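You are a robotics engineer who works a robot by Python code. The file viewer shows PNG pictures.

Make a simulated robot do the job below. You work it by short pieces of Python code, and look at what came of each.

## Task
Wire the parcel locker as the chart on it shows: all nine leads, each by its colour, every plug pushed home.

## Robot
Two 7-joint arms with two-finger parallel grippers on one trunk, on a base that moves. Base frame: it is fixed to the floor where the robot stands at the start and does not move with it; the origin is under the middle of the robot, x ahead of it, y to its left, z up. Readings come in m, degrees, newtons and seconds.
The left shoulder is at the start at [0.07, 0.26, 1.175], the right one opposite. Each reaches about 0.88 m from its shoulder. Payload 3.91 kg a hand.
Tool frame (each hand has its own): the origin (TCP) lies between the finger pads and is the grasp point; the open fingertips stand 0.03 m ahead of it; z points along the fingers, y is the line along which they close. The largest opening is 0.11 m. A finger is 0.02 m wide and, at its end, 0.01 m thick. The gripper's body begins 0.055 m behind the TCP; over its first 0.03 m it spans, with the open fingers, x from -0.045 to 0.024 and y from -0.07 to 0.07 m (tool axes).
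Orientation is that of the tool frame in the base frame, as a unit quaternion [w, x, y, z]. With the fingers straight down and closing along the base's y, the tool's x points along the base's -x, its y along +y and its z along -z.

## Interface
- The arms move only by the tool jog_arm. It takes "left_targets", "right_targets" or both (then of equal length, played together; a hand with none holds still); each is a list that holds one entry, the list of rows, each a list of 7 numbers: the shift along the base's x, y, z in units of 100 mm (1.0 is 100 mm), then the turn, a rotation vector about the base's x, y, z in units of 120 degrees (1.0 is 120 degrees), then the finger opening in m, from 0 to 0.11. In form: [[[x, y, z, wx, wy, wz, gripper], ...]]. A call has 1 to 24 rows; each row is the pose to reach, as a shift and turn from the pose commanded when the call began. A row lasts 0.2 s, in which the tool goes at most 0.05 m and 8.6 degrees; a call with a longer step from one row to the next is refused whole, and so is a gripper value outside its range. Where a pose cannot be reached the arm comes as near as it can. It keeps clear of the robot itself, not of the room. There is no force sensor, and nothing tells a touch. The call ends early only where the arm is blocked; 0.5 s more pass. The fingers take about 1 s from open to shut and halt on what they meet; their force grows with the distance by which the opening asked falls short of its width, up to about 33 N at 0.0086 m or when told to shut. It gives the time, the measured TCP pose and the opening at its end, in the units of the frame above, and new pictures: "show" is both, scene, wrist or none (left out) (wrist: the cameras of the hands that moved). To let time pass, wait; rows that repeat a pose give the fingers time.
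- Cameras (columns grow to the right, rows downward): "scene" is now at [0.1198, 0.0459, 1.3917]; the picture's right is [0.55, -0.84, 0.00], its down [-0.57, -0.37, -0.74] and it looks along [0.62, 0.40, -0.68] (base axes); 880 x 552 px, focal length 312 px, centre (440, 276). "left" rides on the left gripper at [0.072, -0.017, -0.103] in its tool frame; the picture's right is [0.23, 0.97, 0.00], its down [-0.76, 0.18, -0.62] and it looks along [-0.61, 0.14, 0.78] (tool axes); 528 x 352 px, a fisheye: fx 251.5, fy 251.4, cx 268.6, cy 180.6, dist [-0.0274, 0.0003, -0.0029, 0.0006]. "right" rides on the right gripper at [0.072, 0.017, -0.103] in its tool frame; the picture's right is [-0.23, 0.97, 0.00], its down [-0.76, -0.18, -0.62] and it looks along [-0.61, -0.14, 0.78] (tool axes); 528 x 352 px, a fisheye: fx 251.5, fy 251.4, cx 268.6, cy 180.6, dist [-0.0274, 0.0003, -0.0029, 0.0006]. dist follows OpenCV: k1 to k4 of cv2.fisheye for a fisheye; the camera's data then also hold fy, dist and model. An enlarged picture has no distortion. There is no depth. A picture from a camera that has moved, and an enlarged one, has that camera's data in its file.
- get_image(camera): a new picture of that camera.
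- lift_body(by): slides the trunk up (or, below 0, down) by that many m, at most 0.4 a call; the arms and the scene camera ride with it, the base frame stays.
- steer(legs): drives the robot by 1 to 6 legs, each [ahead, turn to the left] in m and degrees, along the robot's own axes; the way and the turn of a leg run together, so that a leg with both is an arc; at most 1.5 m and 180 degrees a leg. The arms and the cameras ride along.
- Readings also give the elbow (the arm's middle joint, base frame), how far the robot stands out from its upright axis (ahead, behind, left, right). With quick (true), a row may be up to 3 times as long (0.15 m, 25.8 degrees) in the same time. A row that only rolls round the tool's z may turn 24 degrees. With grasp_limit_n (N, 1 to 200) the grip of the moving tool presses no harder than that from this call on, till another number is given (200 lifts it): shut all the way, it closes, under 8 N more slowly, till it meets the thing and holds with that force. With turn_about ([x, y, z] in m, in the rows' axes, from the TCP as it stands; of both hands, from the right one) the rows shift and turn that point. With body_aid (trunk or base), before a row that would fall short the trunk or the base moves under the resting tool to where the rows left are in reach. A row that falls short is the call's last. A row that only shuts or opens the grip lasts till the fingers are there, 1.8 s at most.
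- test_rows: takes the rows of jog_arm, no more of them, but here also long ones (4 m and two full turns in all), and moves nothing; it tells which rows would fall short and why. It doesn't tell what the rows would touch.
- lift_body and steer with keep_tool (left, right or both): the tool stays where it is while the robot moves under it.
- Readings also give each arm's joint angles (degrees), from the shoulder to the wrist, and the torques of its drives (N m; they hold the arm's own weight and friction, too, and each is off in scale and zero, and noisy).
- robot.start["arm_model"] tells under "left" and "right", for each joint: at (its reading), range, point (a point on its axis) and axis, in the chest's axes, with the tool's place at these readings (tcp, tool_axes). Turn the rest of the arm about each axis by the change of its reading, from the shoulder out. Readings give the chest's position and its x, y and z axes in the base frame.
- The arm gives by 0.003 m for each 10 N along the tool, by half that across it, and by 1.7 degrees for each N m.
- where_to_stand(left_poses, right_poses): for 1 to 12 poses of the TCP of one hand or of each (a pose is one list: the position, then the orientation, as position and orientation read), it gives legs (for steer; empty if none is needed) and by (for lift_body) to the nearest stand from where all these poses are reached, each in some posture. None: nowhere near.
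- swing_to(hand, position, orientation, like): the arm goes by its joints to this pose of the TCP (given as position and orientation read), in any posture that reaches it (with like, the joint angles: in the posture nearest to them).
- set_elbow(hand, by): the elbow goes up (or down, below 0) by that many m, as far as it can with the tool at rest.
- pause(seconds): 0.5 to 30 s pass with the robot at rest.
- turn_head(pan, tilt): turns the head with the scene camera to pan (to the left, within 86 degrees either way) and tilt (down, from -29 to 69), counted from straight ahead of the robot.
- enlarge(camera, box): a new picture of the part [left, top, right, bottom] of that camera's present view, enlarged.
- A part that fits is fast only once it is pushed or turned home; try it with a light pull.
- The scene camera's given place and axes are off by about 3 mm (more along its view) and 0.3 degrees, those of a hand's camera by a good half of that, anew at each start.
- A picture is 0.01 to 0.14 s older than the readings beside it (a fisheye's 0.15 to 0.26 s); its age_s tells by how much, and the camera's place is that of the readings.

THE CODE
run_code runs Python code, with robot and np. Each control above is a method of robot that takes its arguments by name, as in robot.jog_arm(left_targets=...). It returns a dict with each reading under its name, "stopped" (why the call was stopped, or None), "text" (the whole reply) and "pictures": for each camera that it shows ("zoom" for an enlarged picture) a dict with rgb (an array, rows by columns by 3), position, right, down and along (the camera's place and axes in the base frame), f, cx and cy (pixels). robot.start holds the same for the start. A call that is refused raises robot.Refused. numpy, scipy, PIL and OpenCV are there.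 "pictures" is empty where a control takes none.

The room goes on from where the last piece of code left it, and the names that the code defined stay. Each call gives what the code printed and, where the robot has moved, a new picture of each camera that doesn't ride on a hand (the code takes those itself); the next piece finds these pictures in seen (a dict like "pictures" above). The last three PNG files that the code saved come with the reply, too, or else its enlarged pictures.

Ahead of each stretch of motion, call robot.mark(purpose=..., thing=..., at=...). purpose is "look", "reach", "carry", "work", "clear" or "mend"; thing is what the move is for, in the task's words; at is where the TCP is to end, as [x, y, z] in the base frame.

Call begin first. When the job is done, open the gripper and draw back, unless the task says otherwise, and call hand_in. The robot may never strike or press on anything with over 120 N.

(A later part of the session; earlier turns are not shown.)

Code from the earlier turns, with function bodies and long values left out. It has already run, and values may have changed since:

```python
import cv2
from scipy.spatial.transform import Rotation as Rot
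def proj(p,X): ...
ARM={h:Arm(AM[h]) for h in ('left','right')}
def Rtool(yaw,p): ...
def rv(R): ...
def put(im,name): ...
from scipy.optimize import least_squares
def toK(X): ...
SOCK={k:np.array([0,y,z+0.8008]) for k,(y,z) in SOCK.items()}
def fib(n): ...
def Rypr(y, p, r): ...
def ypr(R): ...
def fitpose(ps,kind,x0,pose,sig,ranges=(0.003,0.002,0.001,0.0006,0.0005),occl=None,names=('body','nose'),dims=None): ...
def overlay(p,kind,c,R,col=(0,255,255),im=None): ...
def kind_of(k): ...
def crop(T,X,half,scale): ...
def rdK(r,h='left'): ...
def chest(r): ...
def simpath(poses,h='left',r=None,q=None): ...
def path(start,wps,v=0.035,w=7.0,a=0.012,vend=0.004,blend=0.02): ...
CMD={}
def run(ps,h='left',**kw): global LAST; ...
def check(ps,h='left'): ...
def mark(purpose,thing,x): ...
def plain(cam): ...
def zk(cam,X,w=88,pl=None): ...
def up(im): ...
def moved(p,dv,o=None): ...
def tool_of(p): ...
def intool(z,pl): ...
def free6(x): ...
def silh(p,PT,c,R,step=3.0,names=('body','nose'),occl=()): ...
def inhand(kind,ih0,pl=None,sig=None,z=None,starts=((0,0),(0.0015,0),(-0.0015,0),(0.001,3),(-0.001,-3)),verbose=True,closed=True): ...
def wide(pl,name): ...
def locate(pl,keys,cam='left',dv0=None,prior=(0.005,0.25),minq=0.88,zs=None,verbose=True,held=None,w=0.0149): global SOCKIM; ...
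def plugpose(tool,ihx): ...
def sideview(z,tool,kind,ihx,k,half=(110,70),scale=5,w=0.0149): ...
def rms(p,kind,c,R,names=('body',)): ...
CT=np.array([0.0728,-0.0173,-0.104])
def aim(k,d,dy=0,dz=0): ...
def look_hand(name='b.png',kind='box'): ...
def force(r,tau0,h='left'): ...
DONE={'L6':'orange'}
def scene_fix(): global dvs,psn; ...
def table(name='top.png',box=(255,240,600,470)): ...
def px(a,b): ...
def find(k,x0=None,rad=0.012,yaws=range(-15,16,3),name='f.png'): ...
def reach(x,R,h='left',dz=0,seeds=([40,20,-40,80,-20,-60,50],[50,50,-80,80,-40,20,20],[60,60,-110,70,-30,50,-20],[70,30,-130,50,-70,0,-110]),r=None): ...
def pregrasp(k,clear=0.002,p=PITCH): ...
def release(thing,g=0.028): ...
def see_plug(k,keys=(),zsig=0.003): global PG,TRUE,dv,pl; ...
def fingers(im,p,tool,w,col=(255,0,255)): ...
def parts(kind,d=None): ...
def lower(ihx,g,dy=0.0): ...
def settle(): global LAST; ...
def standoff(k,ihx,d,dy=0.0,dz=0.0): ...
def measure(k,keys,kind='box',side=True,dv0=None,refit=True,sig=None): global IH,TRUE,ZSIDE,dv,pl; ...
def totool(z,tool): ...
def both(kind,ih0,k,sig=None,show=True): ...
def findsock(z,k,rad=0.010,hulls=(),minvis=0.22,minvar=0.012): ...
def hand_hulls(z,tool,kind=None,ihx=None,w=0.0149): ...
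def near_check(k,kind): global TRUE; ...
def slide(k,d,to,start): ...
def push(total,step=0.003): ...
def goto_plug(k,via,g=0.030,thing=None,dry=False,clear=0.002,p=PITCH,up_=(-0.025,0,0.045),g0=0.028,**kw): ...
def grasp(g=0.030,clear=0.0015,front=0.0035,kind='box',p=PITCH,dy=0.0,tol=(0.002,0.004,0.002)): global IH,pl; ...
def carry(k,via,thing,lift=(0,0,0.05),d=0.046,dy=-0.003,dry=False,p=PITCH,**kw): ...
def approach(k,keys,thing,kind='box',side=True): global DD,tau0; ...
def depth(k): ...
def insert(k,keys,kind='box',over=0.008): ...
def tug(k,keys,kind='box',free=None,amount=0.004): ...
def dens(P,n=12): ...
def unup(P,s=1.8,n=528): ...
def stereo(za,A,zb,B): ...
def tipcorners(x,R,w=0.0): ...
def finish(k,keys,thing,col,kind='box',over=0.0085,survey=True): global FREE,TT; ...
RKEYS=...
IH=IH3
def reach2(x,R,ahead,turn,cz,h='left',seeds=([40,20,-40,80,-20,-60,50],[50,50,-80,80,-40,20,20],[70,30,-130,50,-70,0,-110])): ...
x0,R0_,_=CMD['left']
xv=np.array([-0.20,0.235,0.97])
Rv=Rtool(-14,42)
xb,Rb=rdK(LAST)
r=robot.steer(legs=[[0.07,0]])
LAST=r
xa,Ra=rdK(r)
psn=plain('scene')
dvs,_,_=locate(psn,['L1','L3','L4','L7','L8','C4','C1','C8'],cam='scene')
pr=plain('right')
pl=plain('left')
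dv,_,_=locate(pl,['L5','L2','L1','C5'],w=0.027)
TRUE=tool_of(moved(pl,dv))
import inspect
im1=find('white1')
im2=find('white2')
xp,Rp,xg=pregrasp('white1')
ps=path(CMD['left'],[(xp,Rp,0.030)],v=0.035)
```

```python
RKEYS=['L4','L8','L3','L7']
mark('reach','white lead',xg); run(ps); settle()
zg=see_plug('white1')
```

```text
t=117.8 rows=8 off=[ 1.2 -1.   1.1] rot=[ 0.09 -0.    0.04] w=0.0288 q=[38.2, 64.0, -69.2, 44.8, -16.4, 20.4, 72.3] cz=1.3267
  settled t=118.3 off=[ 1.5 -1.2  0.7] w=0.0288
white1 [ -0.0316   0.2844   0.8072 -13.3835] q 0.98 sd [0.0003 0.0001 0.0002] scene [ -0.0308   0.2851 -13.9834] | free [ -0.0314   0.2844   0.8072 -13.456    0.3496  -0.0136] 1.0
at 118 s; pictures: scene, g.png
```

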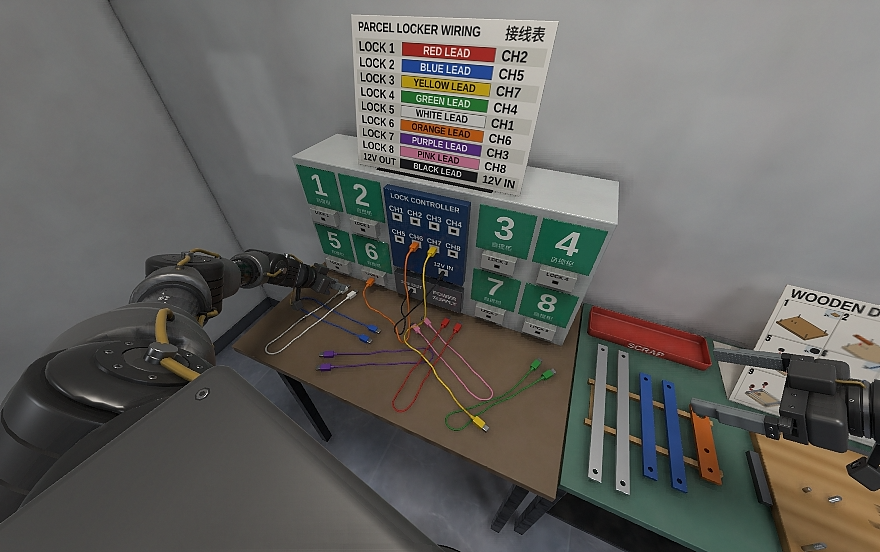

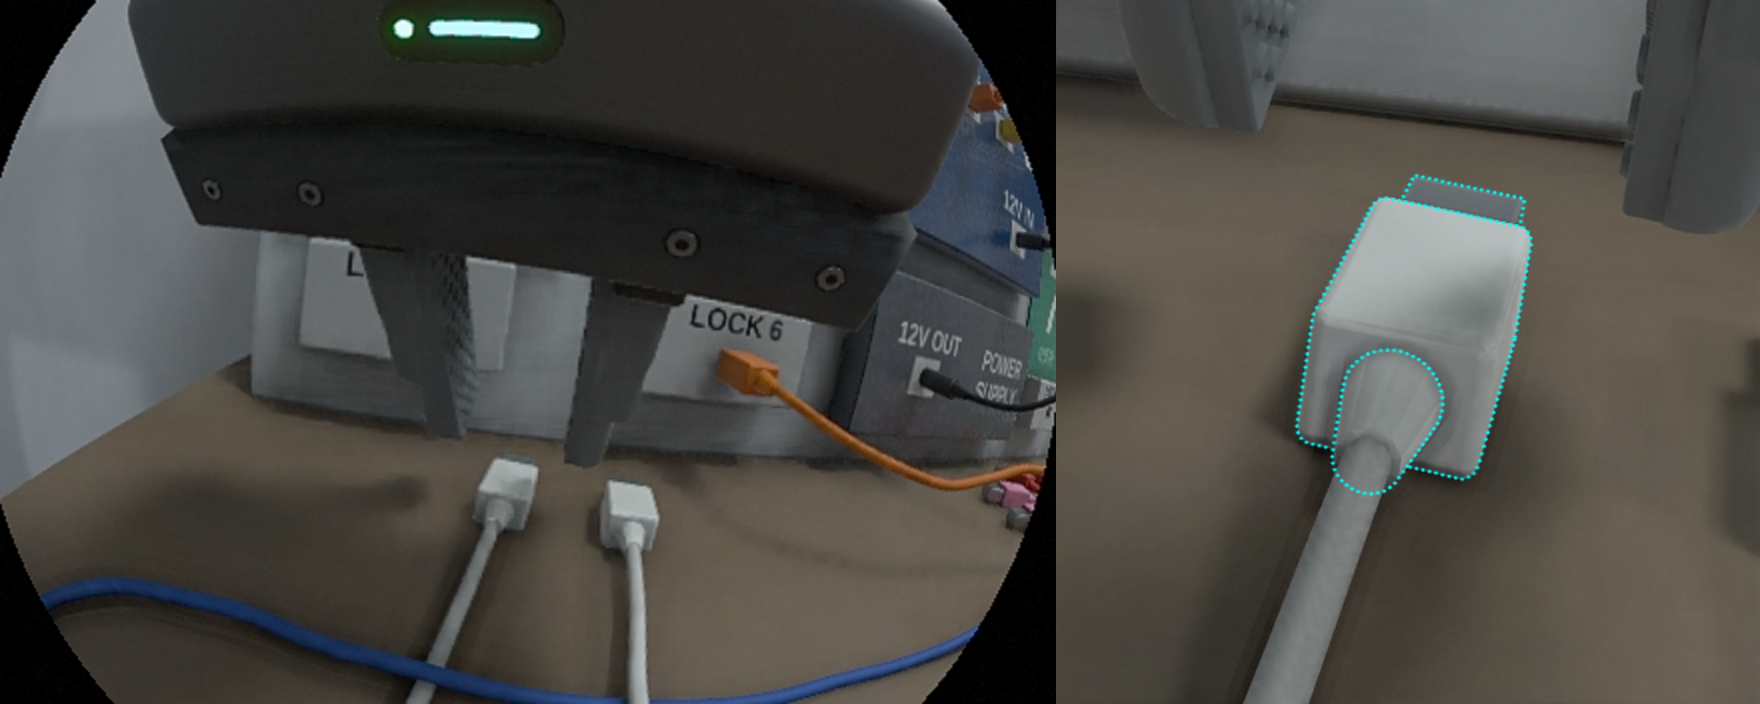

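```python
ok=grasp(0.030,front=0.0045); print(ok)
ps=carry('L5',[], 'white lead', lift=(-0.008,0.004,0.025), dry=True)
```

```text
move mm [  5.6  -0.8 -24.8] [-0.1  0.1  0.6]
t=119.5 rows=4 off=[ 1.6 -0.2  1.7] rot=[ 0.1  -0.08 -0.14] w=0.0288 q=[39.1, 58.3, -70.3, 34.6, -15.7, 24.4, 70.6] cz=1.3267
  settled t=120.0 off=[ 1.7 -0.3  1.8] w=0.0288
  in hand: d mm [-0.41 -0.81 -0.08] ypr [ 0.27 -0.3   0.01] q 0.99 sd [0.5  0.06 0.16] [0.21 0.22 0.38] others [1.0, 1.0, 1.0]
t=120.7 rows=1 off=[ 1.9 -0.3  1.6] rot=[ 0.2 -0.1 -0.1] w=0.0151 q=[39.1, 58.3, -70.3, 34.5, -15.7, 24.4, 70.5] cz=1.3267
  settled t=121.2 off=[ 1.9 -0.3  1.6] w=0.0151
  in hand: d mm [ 0.11  0.01 -0.02] ypr [ 0.66 -0.34 -0.31] q 0.96 sd [0.34 0.11 0.12] [0.24 0.2  0.31] others [0.9, 0.9]
True
rows 6 max err 0.0 min margin 36 end q [ 26.  67. -47.  51. -23.   7.  74.]
every row is in reach
[-0.0696  0.2938  0.8381] -13 cam [-0.194  0.305  0.867]
[-0.0743  0.299   0.8529] -11 cam [-0.199  0.308  0.882]
[-0.078   0.3119  0.8654] -7 cam [-0.203  0.311  0.894]
[-0.0799  0.3225  0.872 ] -3 cam [-0.205  0.313  0.9  ]
[-0.081   0.329   0.8759] -1 cam [-0.205  0.315  0.904]
[-0.0813  0.331   0.8772] 0 cam [-0.205  0.315  0.905]
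at 121 s; pictures: scene, h.png
```

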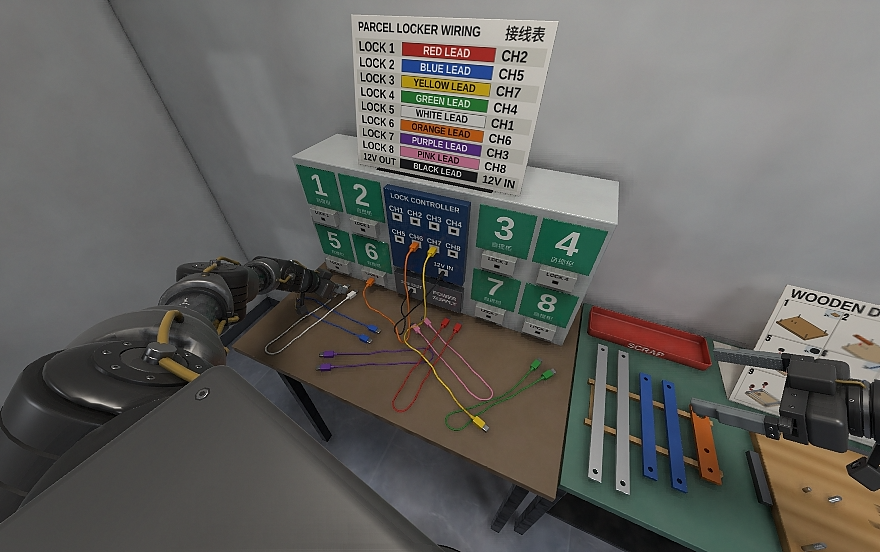

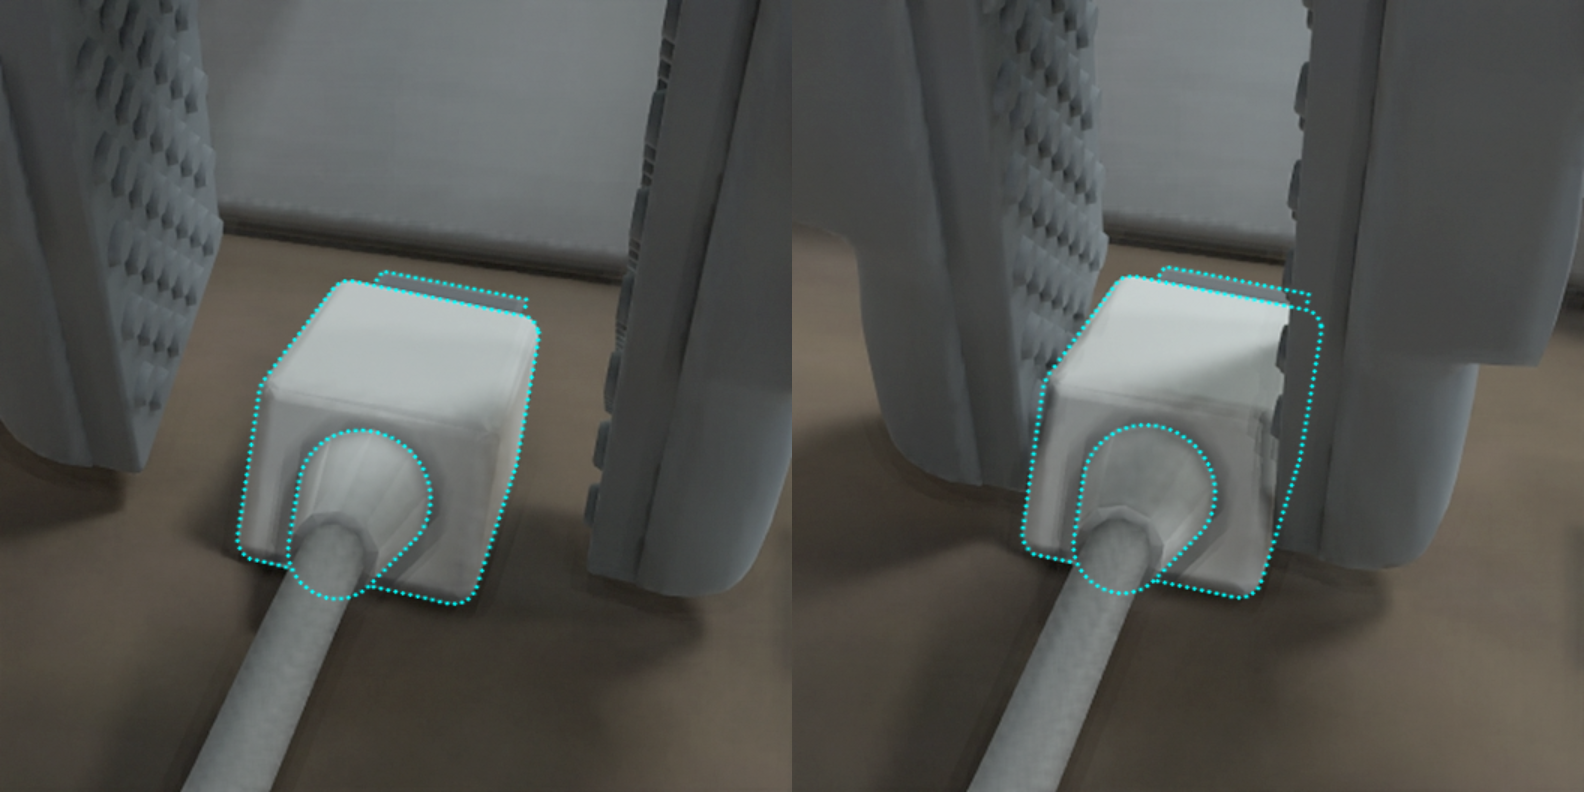

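```python
carry('L5',[], 'white lead', lift=(-0.008,0.004,0.025))
pl=plain('left')
print({k:proj(pl,SOCK[k]).round() for k in SOCK})
```

```text
rows 6 max err 0.0 min margin 36 end q [ 26.  67. -47.  51. -23.   7.  74.]
every row is in reach
t=122.8 rows=6 off=[2.3 0.4 0.2] rot=[ 0.12  0.19 -0.12] w=0.0151 q=[33.5, 68.4, -62.6, 51.6, -16.1, 9.2, 81.7] cz=1.3266
  settled t=123.3 off=[2.3 0.3 0.1] w=0.0151
{'OUT': array([ 21., 129.]), 'IN': array([-28., 203.]), 'C1': array([ 24., 339.]), 'L1': array([230., 366.]), 'C2': array([  1., 321.]), 'L2': array([ 89., 329.]), 'C3': array([-16., 305.]), 'L3': array([-54., 224.]), 'C4': array([-30., 290.]), 'L4': array([-68., 205.]), 'C5': array([ 15., 290.]), 'L5': array([260., 157.]), 'C6': array([ -6., 274.]), 'L6': array([110., 133.]), 'C7': array([-22., 260.]), 'L7': array([-37., 116.]), 'C8': array([-34., 248.]), 'L8': array([-53., 115.])}
at 123 s; pictures: scene, a.png
```

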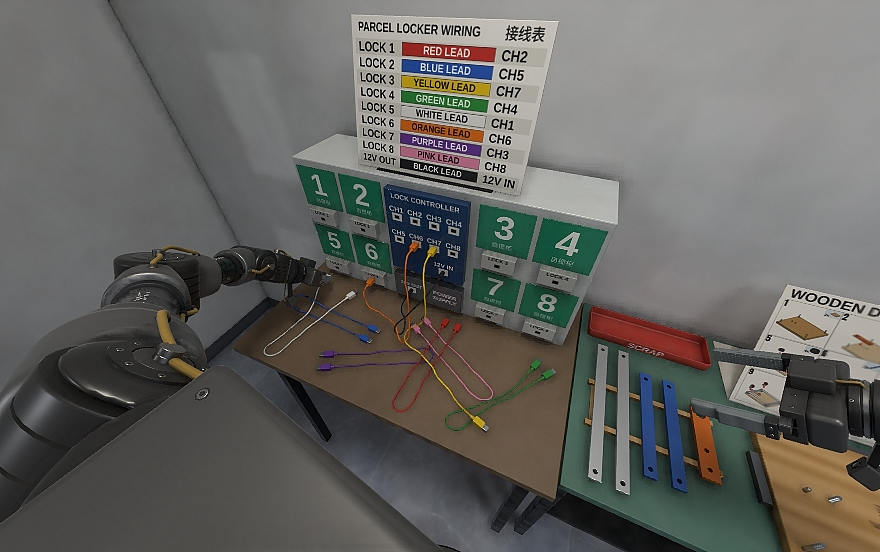

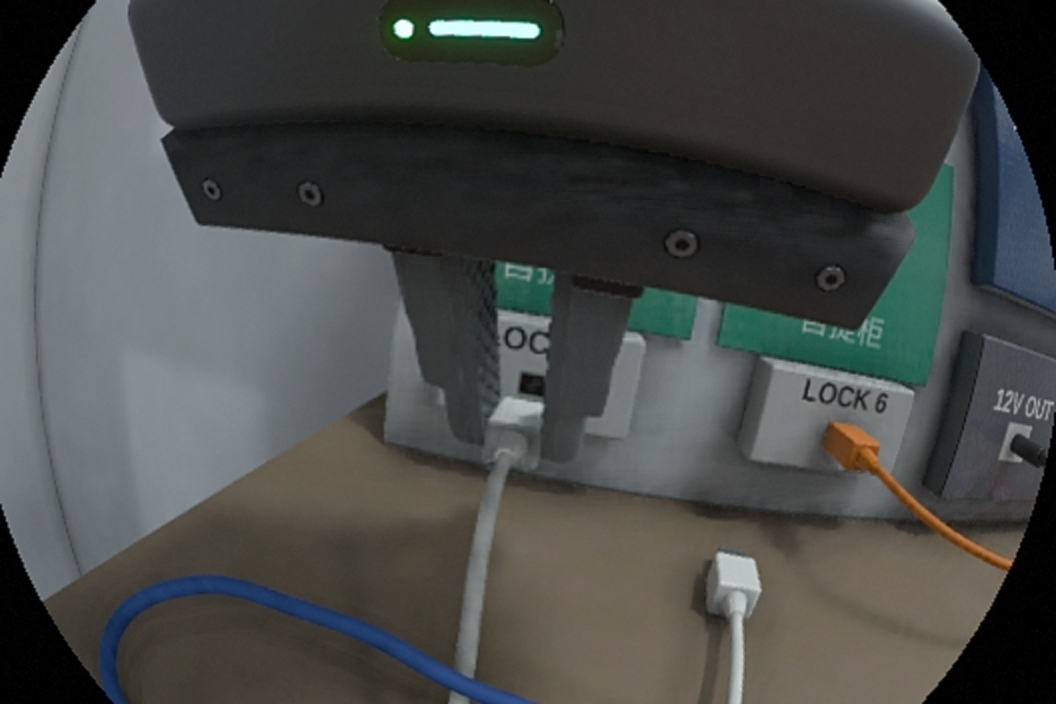

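```python
def findplug(z,k,rad=0.008,hulls=()):
    """a seated plug as a landmark: search in the face plane, then fit"""
    kind='box' if k[0] in 'LC' else kind_of('black1'); c=SOCK[k].copy(); R=np.eye(3)
    sc=z['f']/np.linalg.norm(c-z['position']); sg=max(1.0,sc*0.0004)
    g=np.sqrt(z['rgb'].astype(np.float32)+4)*16; g=cv2.GaussianBlur(g,(0,0),sg)
    lum=g.mean(-1,keepdims=True); g=np.concatenate([(g-lum)*2,lum*1.2],-1)
    gy,gx=np.gradient(g,axis=(0,1)); gx*=sg; gy*=sg
    A=(gx*gx).sum(-1); B=(gx*gy).sum(-1); C=(gy*gy).sum(-1); H,Wd=A.shape
    a=np.arange(-rad,rad+1e-9,0.0005); DX,DY=np.meshgrid(a,a); S=np.c_[0*DX.ravel(),DX.ravel(),DY.ravel()]
    duv=proj(z,c+S)-proj(z,c)
    pts,n,lab=silh(z,parts(kind),c,R,step=max(2,sc*0.001),names=('body',),occl=hulls)
    if len(pts)<10: return c,0,z['rgb']
    uv=proj(z,c+pts); q=(uv[None]+duv[:,None]).astype(int); u=np.clip(q[...,0],0,Wd-1); v=np.clip(q[...,1],0,H-1)
    e=np.sqrt(np.maximum(A[v,u]*n[:,0]**2+2*B[v,u]*n[:,0]*n[:,1]+C[v,u]*n[:,1]**2,0)); t=np.sqrt(np.maximum(A[v,u]+C[v,u]-e**2,0))
    i=np.sqrt(np.clip(e-t,0,20)).mean(1).argmax()
    pose=lambda x:(c+[0,x[0],x[1]],Rypr(x[2],x[3],0))
    x,q,sd=fitpose([z],kind,[S[i,1],S[i,2],0,0],pose,[0.005,0.005,0.7,0.7],ranges=(0.0012,0.0008,0.0006),names=('body',),occl=(lambda p:hulls) if len(hulls) else None)
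    q_=crop([z],c-[0.013,0,0],(int(sc*0.025),int(sc*0.025)),180/int(sc*0.025))
    return pose(x)[0],q,overlay(q_,kind,*pose(x))
def locate(pl,keys,cam='left',dv0=None,prior=(0.005,0.25),minq=0.88,zs=None,verbose=True,held=None,w=0.0149):
    dv0=np.zeros(6) if dv0 is None else dv0; obs=[]; zs={} if zs is None else zs; global SOCKIM; SOCKIM=[]
    for k in keys:
        if k not in zs:
            u,v=proj(moved(pl,dv0),SOCK[k])
            if cam=='left' and not(8<u<520 and 4<v<300): continue
            zs[k]=zk(cam,SOCK[k]-dv0[:3]-([0.012,0,0] if k in DONE else np.zeros(3)),88 if cam!='scene' else 146,pl)
        z=moved(zs[k],dv0); hl=[]
        if cam=='left' and abs(proj(pl,SOCK[k])[0]-268)<110: hl=hand_hulls(z,tool_of(moved(pl,dv0)),*(held or (None,None)),w=w)
        X,mx,im=(findplug if k in DONE else findsock)(z,k,hulls=hl); SOCKIM.append(cv2.resize(im,(390,350)))
        if mx>(0.7 if k in DONE else minq):
            d=X-z['position']; d=Rot.from_rotvec(-dv0[3:]).apply(d); obs.append((k,d/np.linalg.norm(d),mx))
        elif verbose: print('  skip',k,round(mx,2))
    def f(dv):
        D=Rot.from_rotvec(dv[3:]).as_matrix(); o=pl['position']+dv[:3]; r=[]
        for k,d,_ in obs:
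            d=D@d; s=np.linalg.norm(SOCK[k]-o)*0.0005+(0.00035 if k in DONE else 0.00008)
            if k==keys[0] and held: s/=3
            r+=list(np.cross(SOCK[k]-o,d)/s)
        return np.r_[r,(dv[:3]-dv0[:3])/prior[0],dv[3:]/np.radians(prior[1])]
    so=least_squares(f,dv0,x_scale=0.001); dv=so.x; sd=np.sqrt(np.diag(np.linalg.inv(so.jac.T@so.jac)))
    if verbose:
        D=Rot.from_rotvec(dv[3:]).as_matrix(); o=pl['position']+dv[:3]
        print('  loc mm',(dv[:3]*1000).round(2),'deg',np.degrees(dv[3:]).round(2),'sd',(sd[:3]*1000).round(2),np.degrees(sd[3:]).round(2))
        print('  res',{k:(((o-(D@d)*o[0]/(D@d)[0])-SOCK[k])[1:]*1000).round(2).tolist()+[round(mx,2)] for k,d,mx in obs})
    return dv,zs,obs
pl=plain('left'); dv,zs,obs=locate(pl,['L5','L6','OUT'],held=('box',IH)); put(np.hstack(SOCKIM),'k.png')
IH2=measure('L5',['L5','L6','OUT'])
```

```text
loc mm [ 2.32  0.22 -2.27] deg [-0.14  0.   -0.13] sd [0.86 0.82 0.89] [0.1  0.25 0.2 ]
  res {'L5': [0.0, 0.0, 0.99], 'L6': [-0.58, -0.25, 0.98], 'OUT': [0.59, 0.04, 0.95]}
  in hand: d mm [ 0.04  0.06 -0.14] ypr [ 0.06 -0.21 -0.06] q 0.94 sd [0.28 0.09 0.1 ] [0.22 0.2  0.26] others [0.94]
  loc mm [ 2.32  0.23 -2.27] deg [-0.14  0.   -0.13] sd [0.86 0.82 0.89] [0.1  0.25 0.2 ]
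  res {'L5': [0.0, 0.0, 0.99], 'L6': [-0.58, -0.25, 0.98], 'OUT': [0.6, 0.04, 0.95]}
true-cmd [ 5.33  2.02 -2.79] [-0.07  0.06 -0.24]
PLUG - SOCKET mm [-44.15  -2.58  -0.47] ypr [-0.18 -0.27 -0.13] torques [13.63, 14.97, 4.69, -1.1, 1.06, 0.07, -0.07]
at 123 s; pictures: k.png, m.png
```

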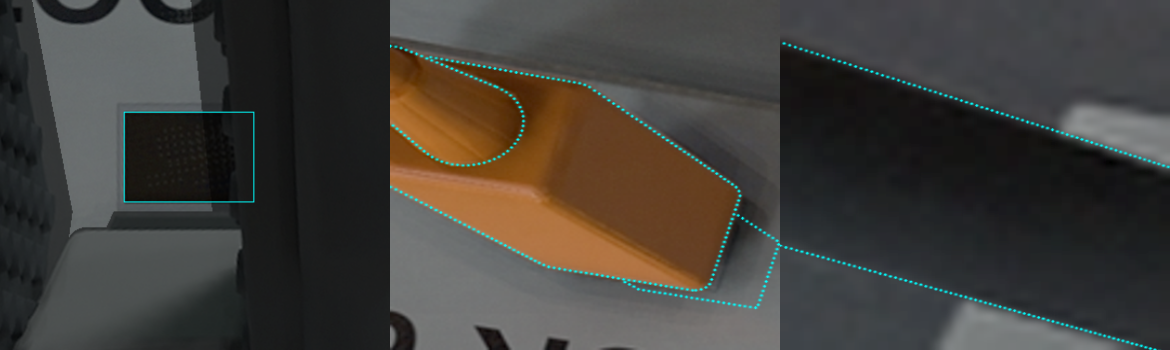

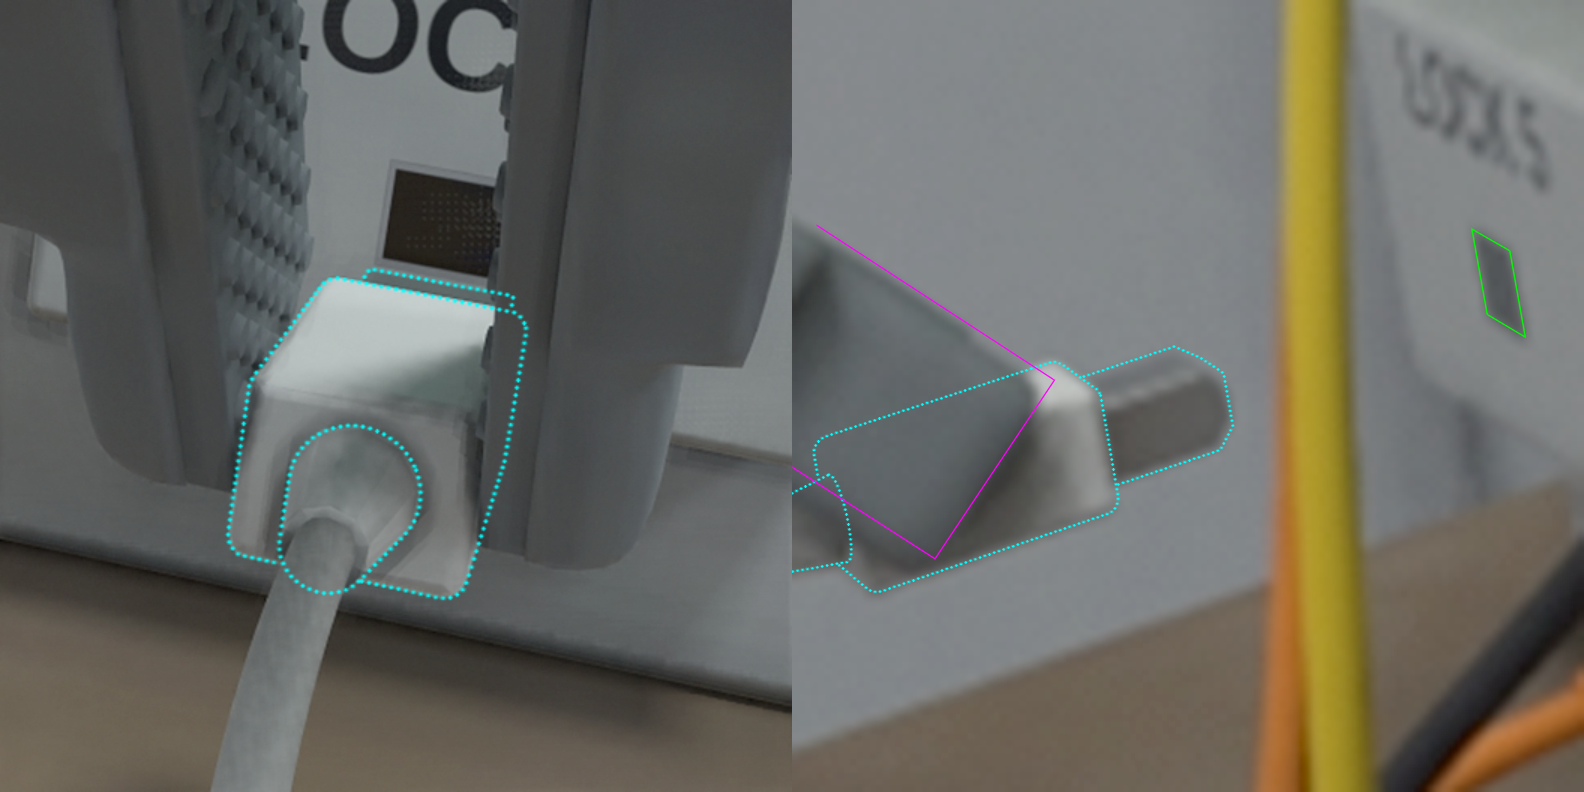

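```python
def measure(k,keys,kind='box',side=True,dv0=None,refit=True,sig=None):
    global pl,TRUE,IH,dv,ZSIDE,DVK
    pl=plain('left'); ims=[]
    if refit:
        IH2,_,im=inhand(kind,IH,pl,sig=sig or ((0.0003,0.0006,0.002,0.3,2,0.3) if kind=='box' else (0.0003,0.001,0.002,2,3,0.01)),starts=((0,0),))
    else:
        IH2=IH; xt,Rt=tool_of(pl); z=intool(zk('left',xt+Rt@(IH[0]+IH[1]@[-0.012,0,0.003]),88,pl),pl); im=up(overlay(z,kind,*IH))
    ims.append(im)
    if refit: dv,zs,obs=locate(pl,keys,held=(kind,IH2),dv0=dv0,w=LAST['left_gripper_width']); DVK=dv.copy()
    else: dv,zs,obs=locate(pl,keys,held=(kind,IH2),dv0=DVK,prior=(0.0005,0.1),w=LAST['left_gripper_width'])
    TRUE=tool_of(moved(pl,dv))
    c,R=plugpose(TRUE,IH2); print('true-cmd',((TRUE[0]-CMD['left'][0])*1000).round(2),np.degrees(rv(TRUE[1]@CMD['left'][1].T)).round(2))
    print('PLUG - SOCKET mm',((c-SOCK[k])*1000).round(2),'ypr',ypr(R).round(2),'torques',LAST['left_joint torques'])
    if side:
        pr=plain('right'); z=zk('right',SOCK[k]-[0.02,0,0],70,pr)
        dvr,_,_=locate(pr,RKEYS,cam='right',verbose=False,dv0=DVR); z=moved(z,dvr); ZSIDE=z
        sc=z['f']/np.linalg.norm(c-z['position']); hw=int(0.045*sc)
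        ims.append(sideview(z,TRUE,kind,IH2,k,half=(hw,hw),scale=396/hw,w=LAST['left_gripper_width']))
    put(np.hstack([cv2.resize(i,(792,792),interpolation=cv2.INTER_CUBIC) for i in ims]),'m.png')
    return IH2
DVR,_,_=locate(plain('right'),RKEYS,cam='right'); DVK=dv.copy()
IH3=both('box',IH2,'L5'); IH=IH3
table.__defaults__=('top.png',(228,250,590,505))
print(finish('L5',['L6','OUT'],'white lead','white'))
```

```text
loc mm [ 2.09  0.48 -0.17] deg [ 0.1   0.07 -0.05] sd [1.4  1.08 1.24] [0.12 0.13 0.14]
  res {'L4': [0.04, -0.0, 1.0], 'L8': [-0.05, 0.05, 0.99], 'L3': [0.09, 0.01, 0.99], 'L7': [-0.08, -0.04, 0.98]}
  starts [(0.89, np.float64(-0.4)), (0.89, np.float64(-0.3)), (0.9, np.float64(-0.3))]
  both: d mm [-0.28 -0.05  0.18] [-0.01  0.2  -0.02] sd [0.33 0.11 0.11] PLUG - SOCKET mm [-44.43  -2.63  -0.28] ypr [-0.19 -0.08 -0.15]
t=124.7 rows=5 off=[2.4 0.6 0.8] rot=[0.33 0.39 0.07] w=0.015 q=[40.7, 62.9, -64.5, 40.5, -20.5, 12.2, 77.1] cz=1.3267
  settled t=125.2 off=[2.5 0.3 0.8] w=0.015
  loc mm [ 2.22  0.05 -2.19] deg [-0.01 -0.01 -0.03] sd [0.44 0.39 0.33] [0.09 0.09 0.08]
  res {'L6': [0.02, -0.0, 0.98]}
true-cmd [ 6.97  1.64 -1.85] [0.45 0.32 0.06]
PLUG - SOCKET mm [-14.47   0.01   0.8 ] ypr [ 0.3  -0.25  0.53] torques [15.33, 14.25, 3.81, -0.9, 1.07, 0.14, -0.03]
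  socket seen at [ 0.   -0.08  0.86] match 0.96
t=127.2 rows=8 off=[-4.8  1.6  0.8] rot=[ 0.23  1.06 -0.13] w=0.015 q=[47.6, 56.8, -69.0, 26.4, -23.9, 19.3, 73.4] cz=1.3291
  settled t=127.7 off=[-4.8  1.6  0.8] w=0.015
push N [13.6  0.5 -2. ]
  loc mm [ 2.31 -0.04 -1.69] deg [-0.06 -0.06 -0.03] sd [0.43 0.39 0.32] [0.09 0.09 0.08]
  res {'L6': [0.02, -0.05, 0.89]}
true-cmd [ 1.44  1.42 -2.34] [ 0.14  1.04 -0.32]
PLUG - SOCKET mm [ 2.66 -0.64 -0.02] ypr [-0.38 -0.72 -0.31] torques [25.35, 10.36, 5.24, 1.26, 3.32, 0.15, -0.06]
t=128.9 rows=3 off=[5.5 0.4 0.4] rot=[0.42 0.06 0.1 ] w=0.015 q=[44.5, 59.3, -65.9, 32.4, -22.2, 16.1, 74.4] cz=1.3281
  settled t=129.4 off=[5.4 0.3 0.3] w=0.015
push N [-1.6 -1.  -0.6]
  loc mm [ 1.65 -0.59 -2.32] deg [-0.03  0.03 -0.15] sd [0.43 0.39 0.32] [0.09 0.09 0.08]
  res {'L6': [0.12, 0.02, 0.93]}
true-cmd [ 9.05  2.13 -2.24] [0.45 0.02 0.02]
PLUG - SOCKET mm [1.17 0.39 0.63] ypr [-0.04  0.3  -0.  ] torques [14.96, 13.38, 3.2, -0.8, 0.53, 0.33, -0.05]
moved in the pull mm -1.49
True
at 129 s; pictures: scene, n.png, m.png, top.png
```

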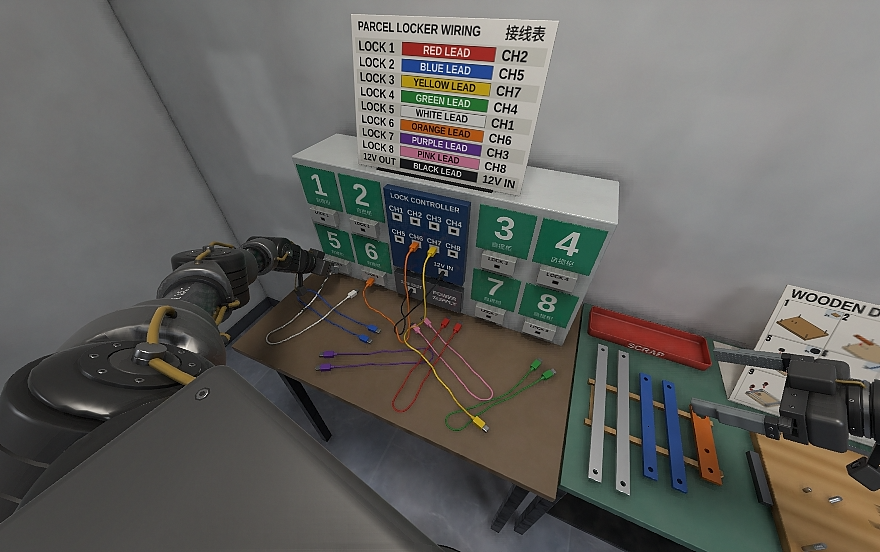

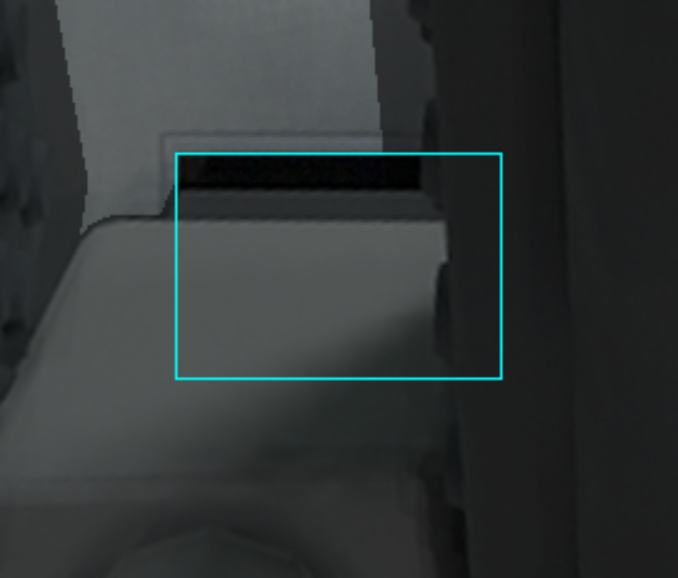

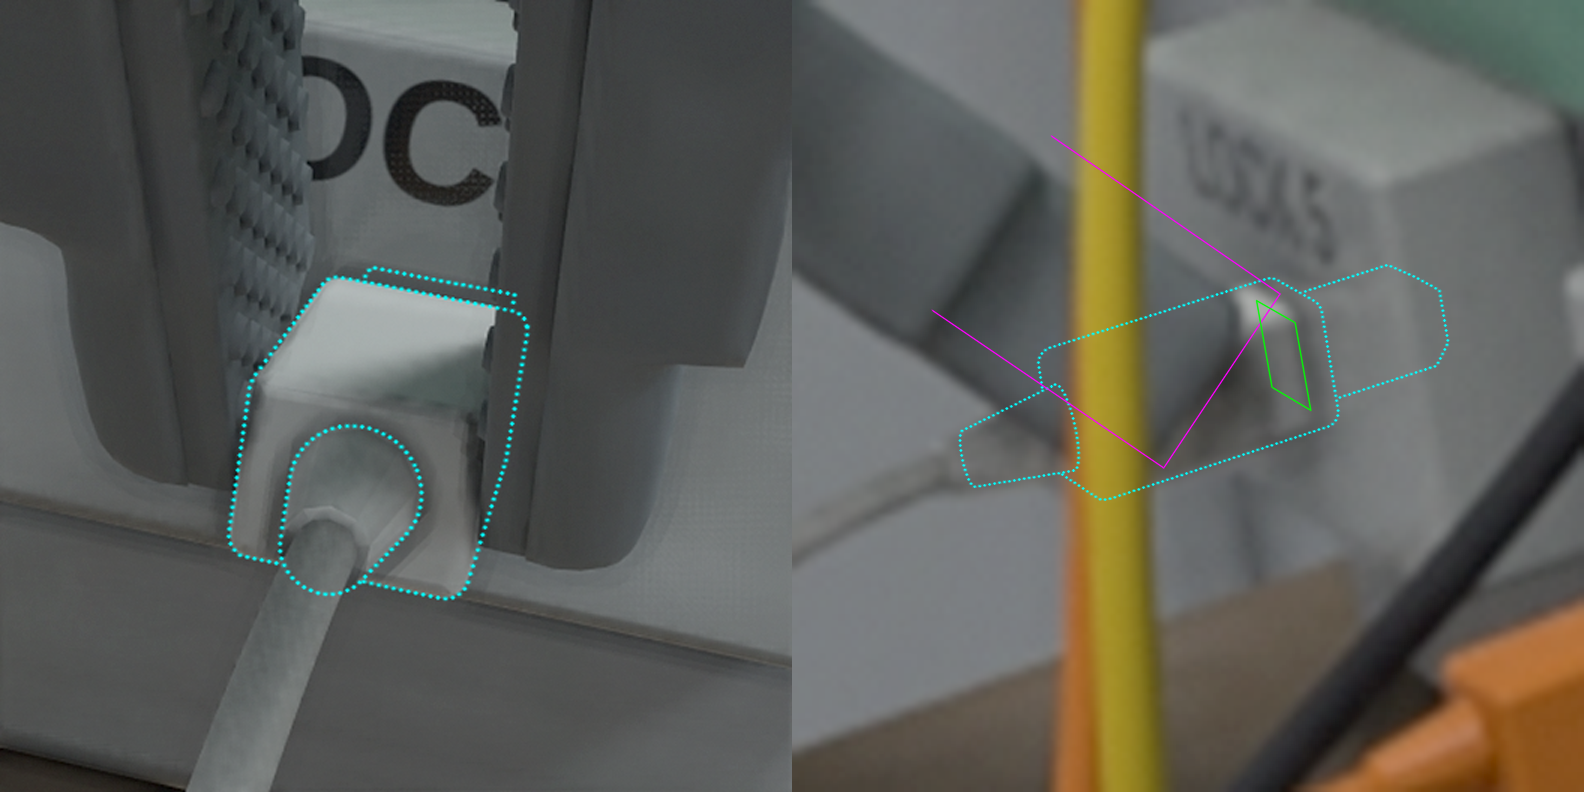

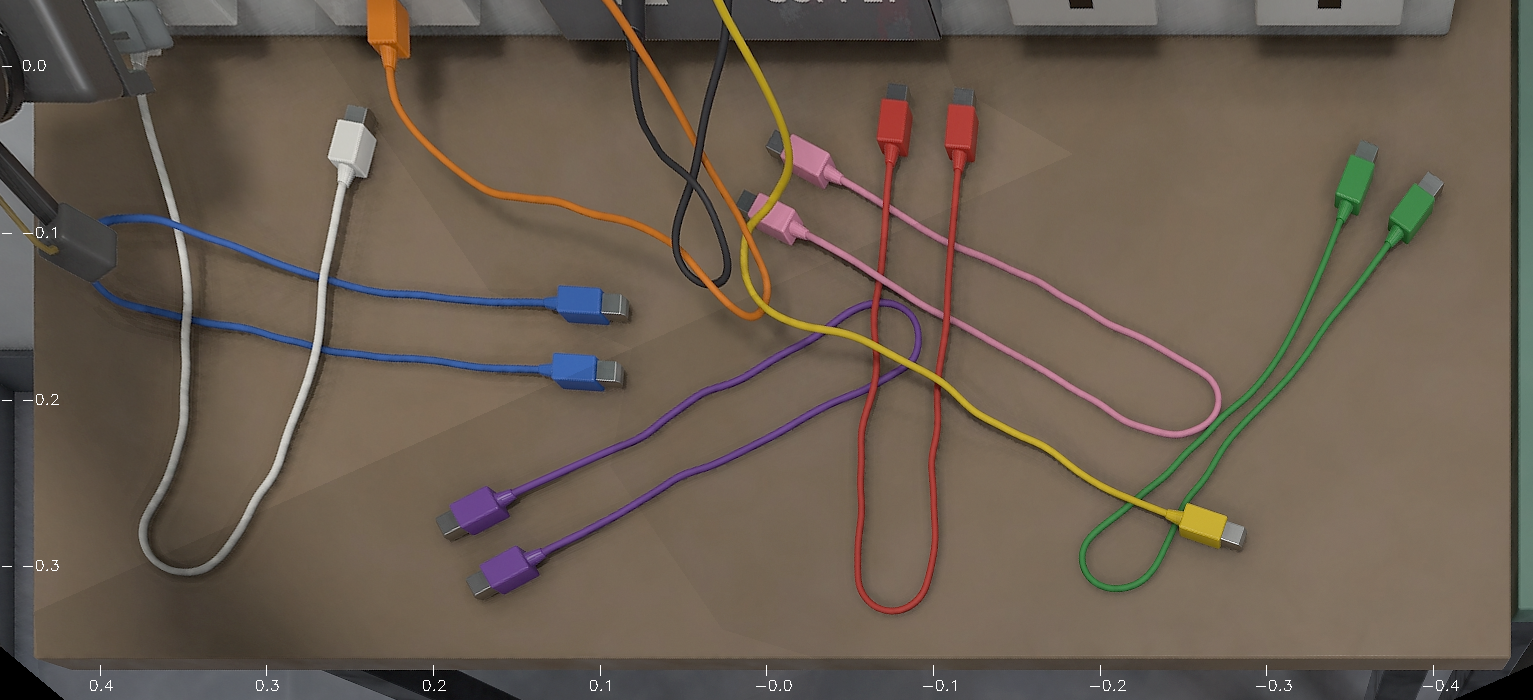

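```python
pr=plain('right'); dvr,_,_=locate(pr,RKEYS,cam='right',verbose=False,dv0=DVR)
z=moved(zk('right',SOCK['L5']-[0.02,0,0],70,pr),dvr); sc=z['f']/np.linalg.norm(SOCK['L5']-z['position']); hw=int(0.035*sc)
q=crop([z],SOCK['L5']-[0.01,0,0],(hw,hw),396/hw); a=up(overlay(q,'box',SOCK['L5'],np.eye(3)))
z=moved(zk('scene',SOCK['L5']-[0.02,0,0],120,psn),dvs); sc=z['f']/np.linalg.norm(SOCK['L5']-z['position']); hw=int(0.035*sc)
q=crop([z],SOCK['L5']-[0.01,0,0],(hw,hw),396/hw); b=overlay(q,'box',SOCK['L5'],np.eye(3))
put(np.hstack([cv2.resize(i,(792,792)) for i in (a,b)]),'k.png')
```

```text
at 129 s; pictures: k.png
```

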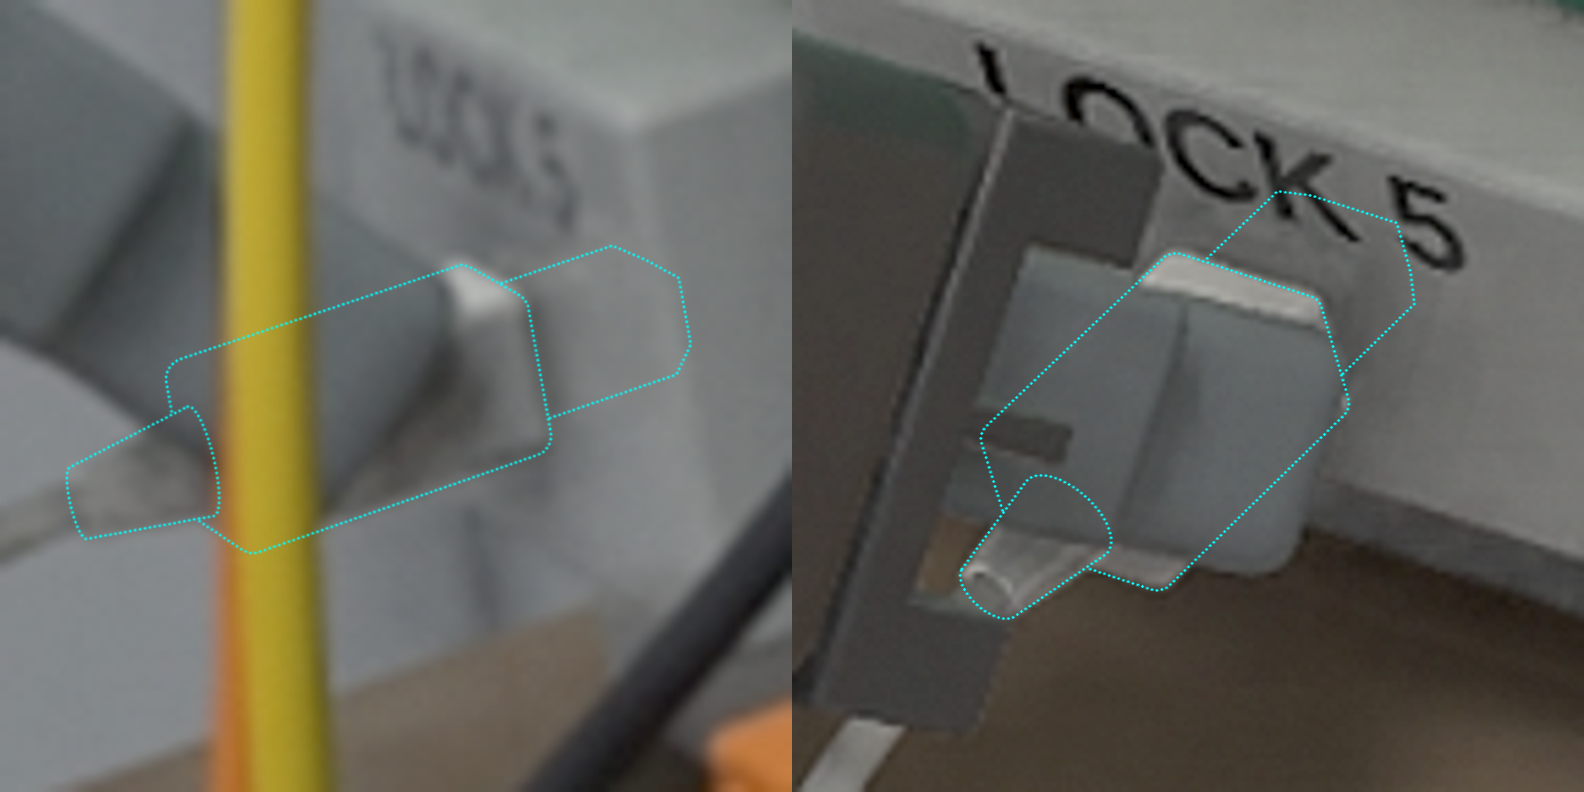

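```python
def measure(k,keys,kind='box',side=True,dv0=None,refit=True,sig=None):
    global pl,TRUE,IH,dv,ZSIDE,DVK
    pl=plain('left'); ims=[]
    if refit:
        IH2,_,im=inhand(kind,IH,pl,sig=sig or ((0.0003,0.0006,0.002,0.3,2,0.3) if kind=='box' else (0.0003,0.001,0.002,2,3,0.01)),starts=((0,0),))
    else:
        IH2=IH; xt,Rt=tool_of(pl); z=intool(zk('left',xt+Rt@(IH[0]+IH[1]@[-0.012,0,0.003]),88,pl),pl); im=up(overlay(z,kind,*IH))
    ims.append(im)
    if refit: dv,zs,obs=locate(pl,keys,held=(kind,IH2),dv0=dv0,w=LAST['left_gripper_width']); DVK=dv.copy()
    else: dv,zs,obs=locate(pl,keys,held=(kind,IH2),dv0=DVK,prior=(0.002,0.25),w=LAST['left_gripper_width'])
    TRUE=tool_of(moved(pl,dv))
    c,R=plugpose(TRUE,IH2); print('true-cmd',((TRUE[0]-CMD['left'][0])*1000).round(2),np.degrees(rv(TRUE[1]@CMD['left'][1].T)).round(2))
    print('PLUG - SOCKET mm',((c-SOCK[k])*1000).round(2),'ypr',ypr(R).round(2),'torques',LAST['left_joint torques'])
    if side:
        pr=plain('right'); z=zk('right',SOCK[k]-[0.02,0,0],70,pr)
        dvr,_,_=locate(pr,RKEYS,cam='right',verbose=False,dv0=DVR); z=moved(z,dvr); ZSIDE=z
        sc=z['f']/np.linalg.norm(c-z['position']); hw=int(0.045*sc)
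        ims.append(sideview(z,TRUE,kind,IH2,k,half=(hw,hw),scale=396/hw,w=LAST['left_gripper_width']))
    put(np.hstack([cv2.resize(i,(792,792),interpolation=cv2.INTER_CUBIC) for i in ims]),'m.png')
    return IH2
put(np.hstack([find('blue1'),find('blue2'),find('white2')]),'f.png')
ps=goto_plug('blue1',[((-0.11,0.24,0.93),-45)],dry=True)
```

```text
blue1 [ -0.1439   0.0966 -94.241 ] 0.79
blue2 [ -0.184    0.0998 -94.1594] 0.77
white2 [ -0.0366   0.2454 -15.0988] 0.74
rows 17 max err 0.0 min margin 27 end q [  65.   52. -120.   38.  -31.   67.   16.]
every row is in reach
[-0.0437  0.3338  0.8847] -1 cam [-0.168  0.318  0.912]
[-0.0534  0.3336  0.9021] -1 cam [-0.178  0.318  0.929]
[-0.0658  0.3288  0.9206] -3 cam [-0.191  0.318  0.948]
[-0.0746  0.3131  0.9241] -11 cam [-0.2    0.319  0.951]
[-0.0827  0.2963  0.9254] -18 cam [-0.206  0.319  0.953]
[-0.0908  0.2796  0.9268] -26 cam [-0.21   0.319  0.955]
[-0.0989  0.2628  0.9281] -34 cam [-0.211  0.318  0.956]
[-0.107   0.2461  0.9291] -42 cam [-0.21   0.316  0.958]
[-0.1135  0.2293  0.9223] -50 cam [-0.206  0.313  0.951]
[-0.119   0.2124  0.9106] -58 cam [-0.199  0.308  0.939]
[-0.1246  0.1955  0.8987] -66 cam [-0.191  0.301  0.927]
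[-0.1301  0.1787  0.8868] -74 cam [-0.181  0.293  0.915]
[-0.1353  0.1628  0.8756] -81 cam [-0.171  0.282  0.904]
[-0.1393  0.1505  0.8669] -87 cam [-0.163  0.273  0.896]
[-0.1422  0.1417  0.8608] -91 cam [-0.157  0.266  0.889]
[-0.1439  0.1365  0.8571] -93 cam [-0.154  0.261  0.886]
[-0.1445  0.1348  0.8559] -94 cam [-0.153  0.259  0.884]
at 129 s; pictures: scene, f.png
```

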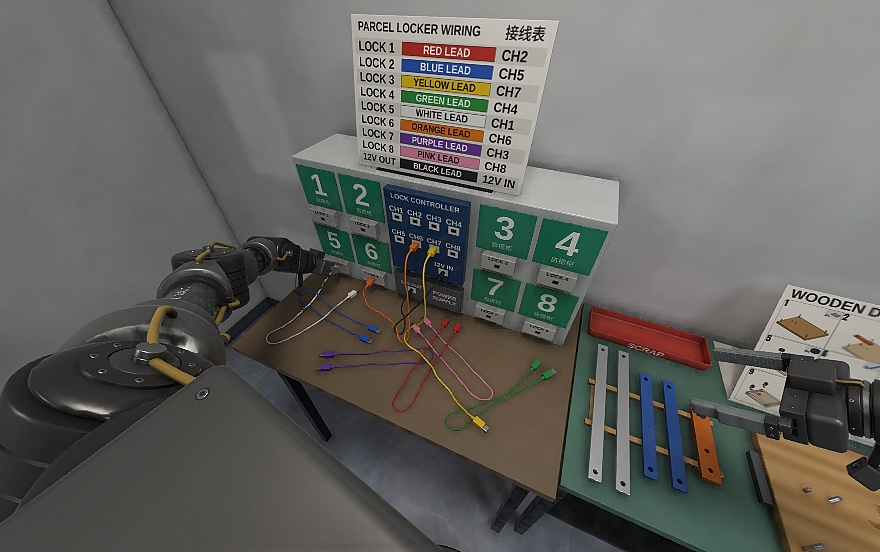

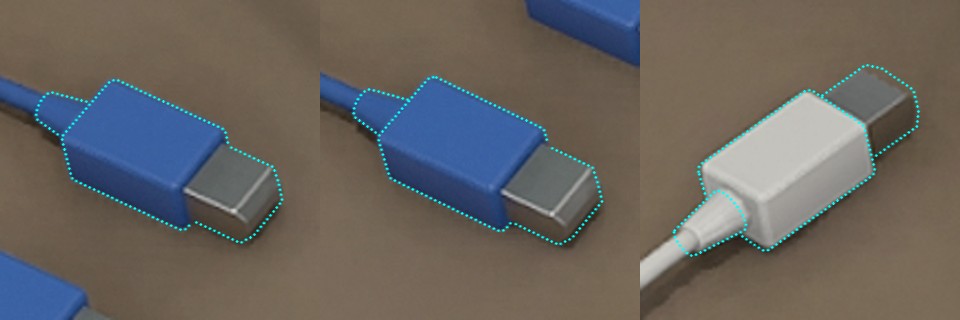

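```python
def limbs(ps,h='left',every=4):
    o=simpath([(x,R) for x,R,g in ps],h); c,Rc=chest(LAST); out=[]
    for q,e,m in o:
        x,R,P_,A=ARM[h].fk(np.radians(q),True); out.append(np.array([toK(c+Rc@p) for p in P_]))
    out=np.array(out); print('shoulder',out[0,1].round(2),'elbow end',out[-1,3].round(2),'max x',out[:,3,0].max().round(2),'wrist end',out[-1,5].round(2),'max x',out[:,5,0].max().round(2))
    return out[:,3:,0].max()
mx=limbs(ps)
if mx<-0.09:
    release('white lead'); goto_plug('blue1',[((-0.11,0.24,0.93),-45)]); zg=see_plug('blue1')
```

```text
shoulder [-0.6  -0.07  1.33] elbow end [-0.33  0.16  1.21] max x -0.33 wrist end [-0.14  0.26  1.  ] max x -0.14
t=130.5 rows=1 off=[ 1.2 -0.1  0.2] rot=[0.38 0.07 0.2 ] w=0.0276 q=[43.9, 59.6, -65.5, 33.2, -21.9, 15.6, 74.6] cz=1.3282
rows 17 max err 0.0 min margin 26 end q [  65.   51. -121.   37.  -30.   67.   17.]
every row is in reach
t=134.1 rows=17 off=[1.4 1.3 0.9] rot=[-0.15 -0.53  0.28] w=0.0303 q=[64.0, 50.3, -117.7, 34.0, -36.4, 67.7, 11.2] cz=1.3279
  settled t=134.6 off=[1.4 1.4 1. ] w=0.0303
blue1 [ -0.1439   0.0959   0.8066 -93.5643] q 0.98 sd [0.     0.0003 0.0002] scene [ -0.1439   0.0966 -94.241 ] | free [ -0.1439   0.0954   0.8065 -93.716    0.5781  -0.6079] 0.97
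at 135 s; pictures: scene, g.png
```

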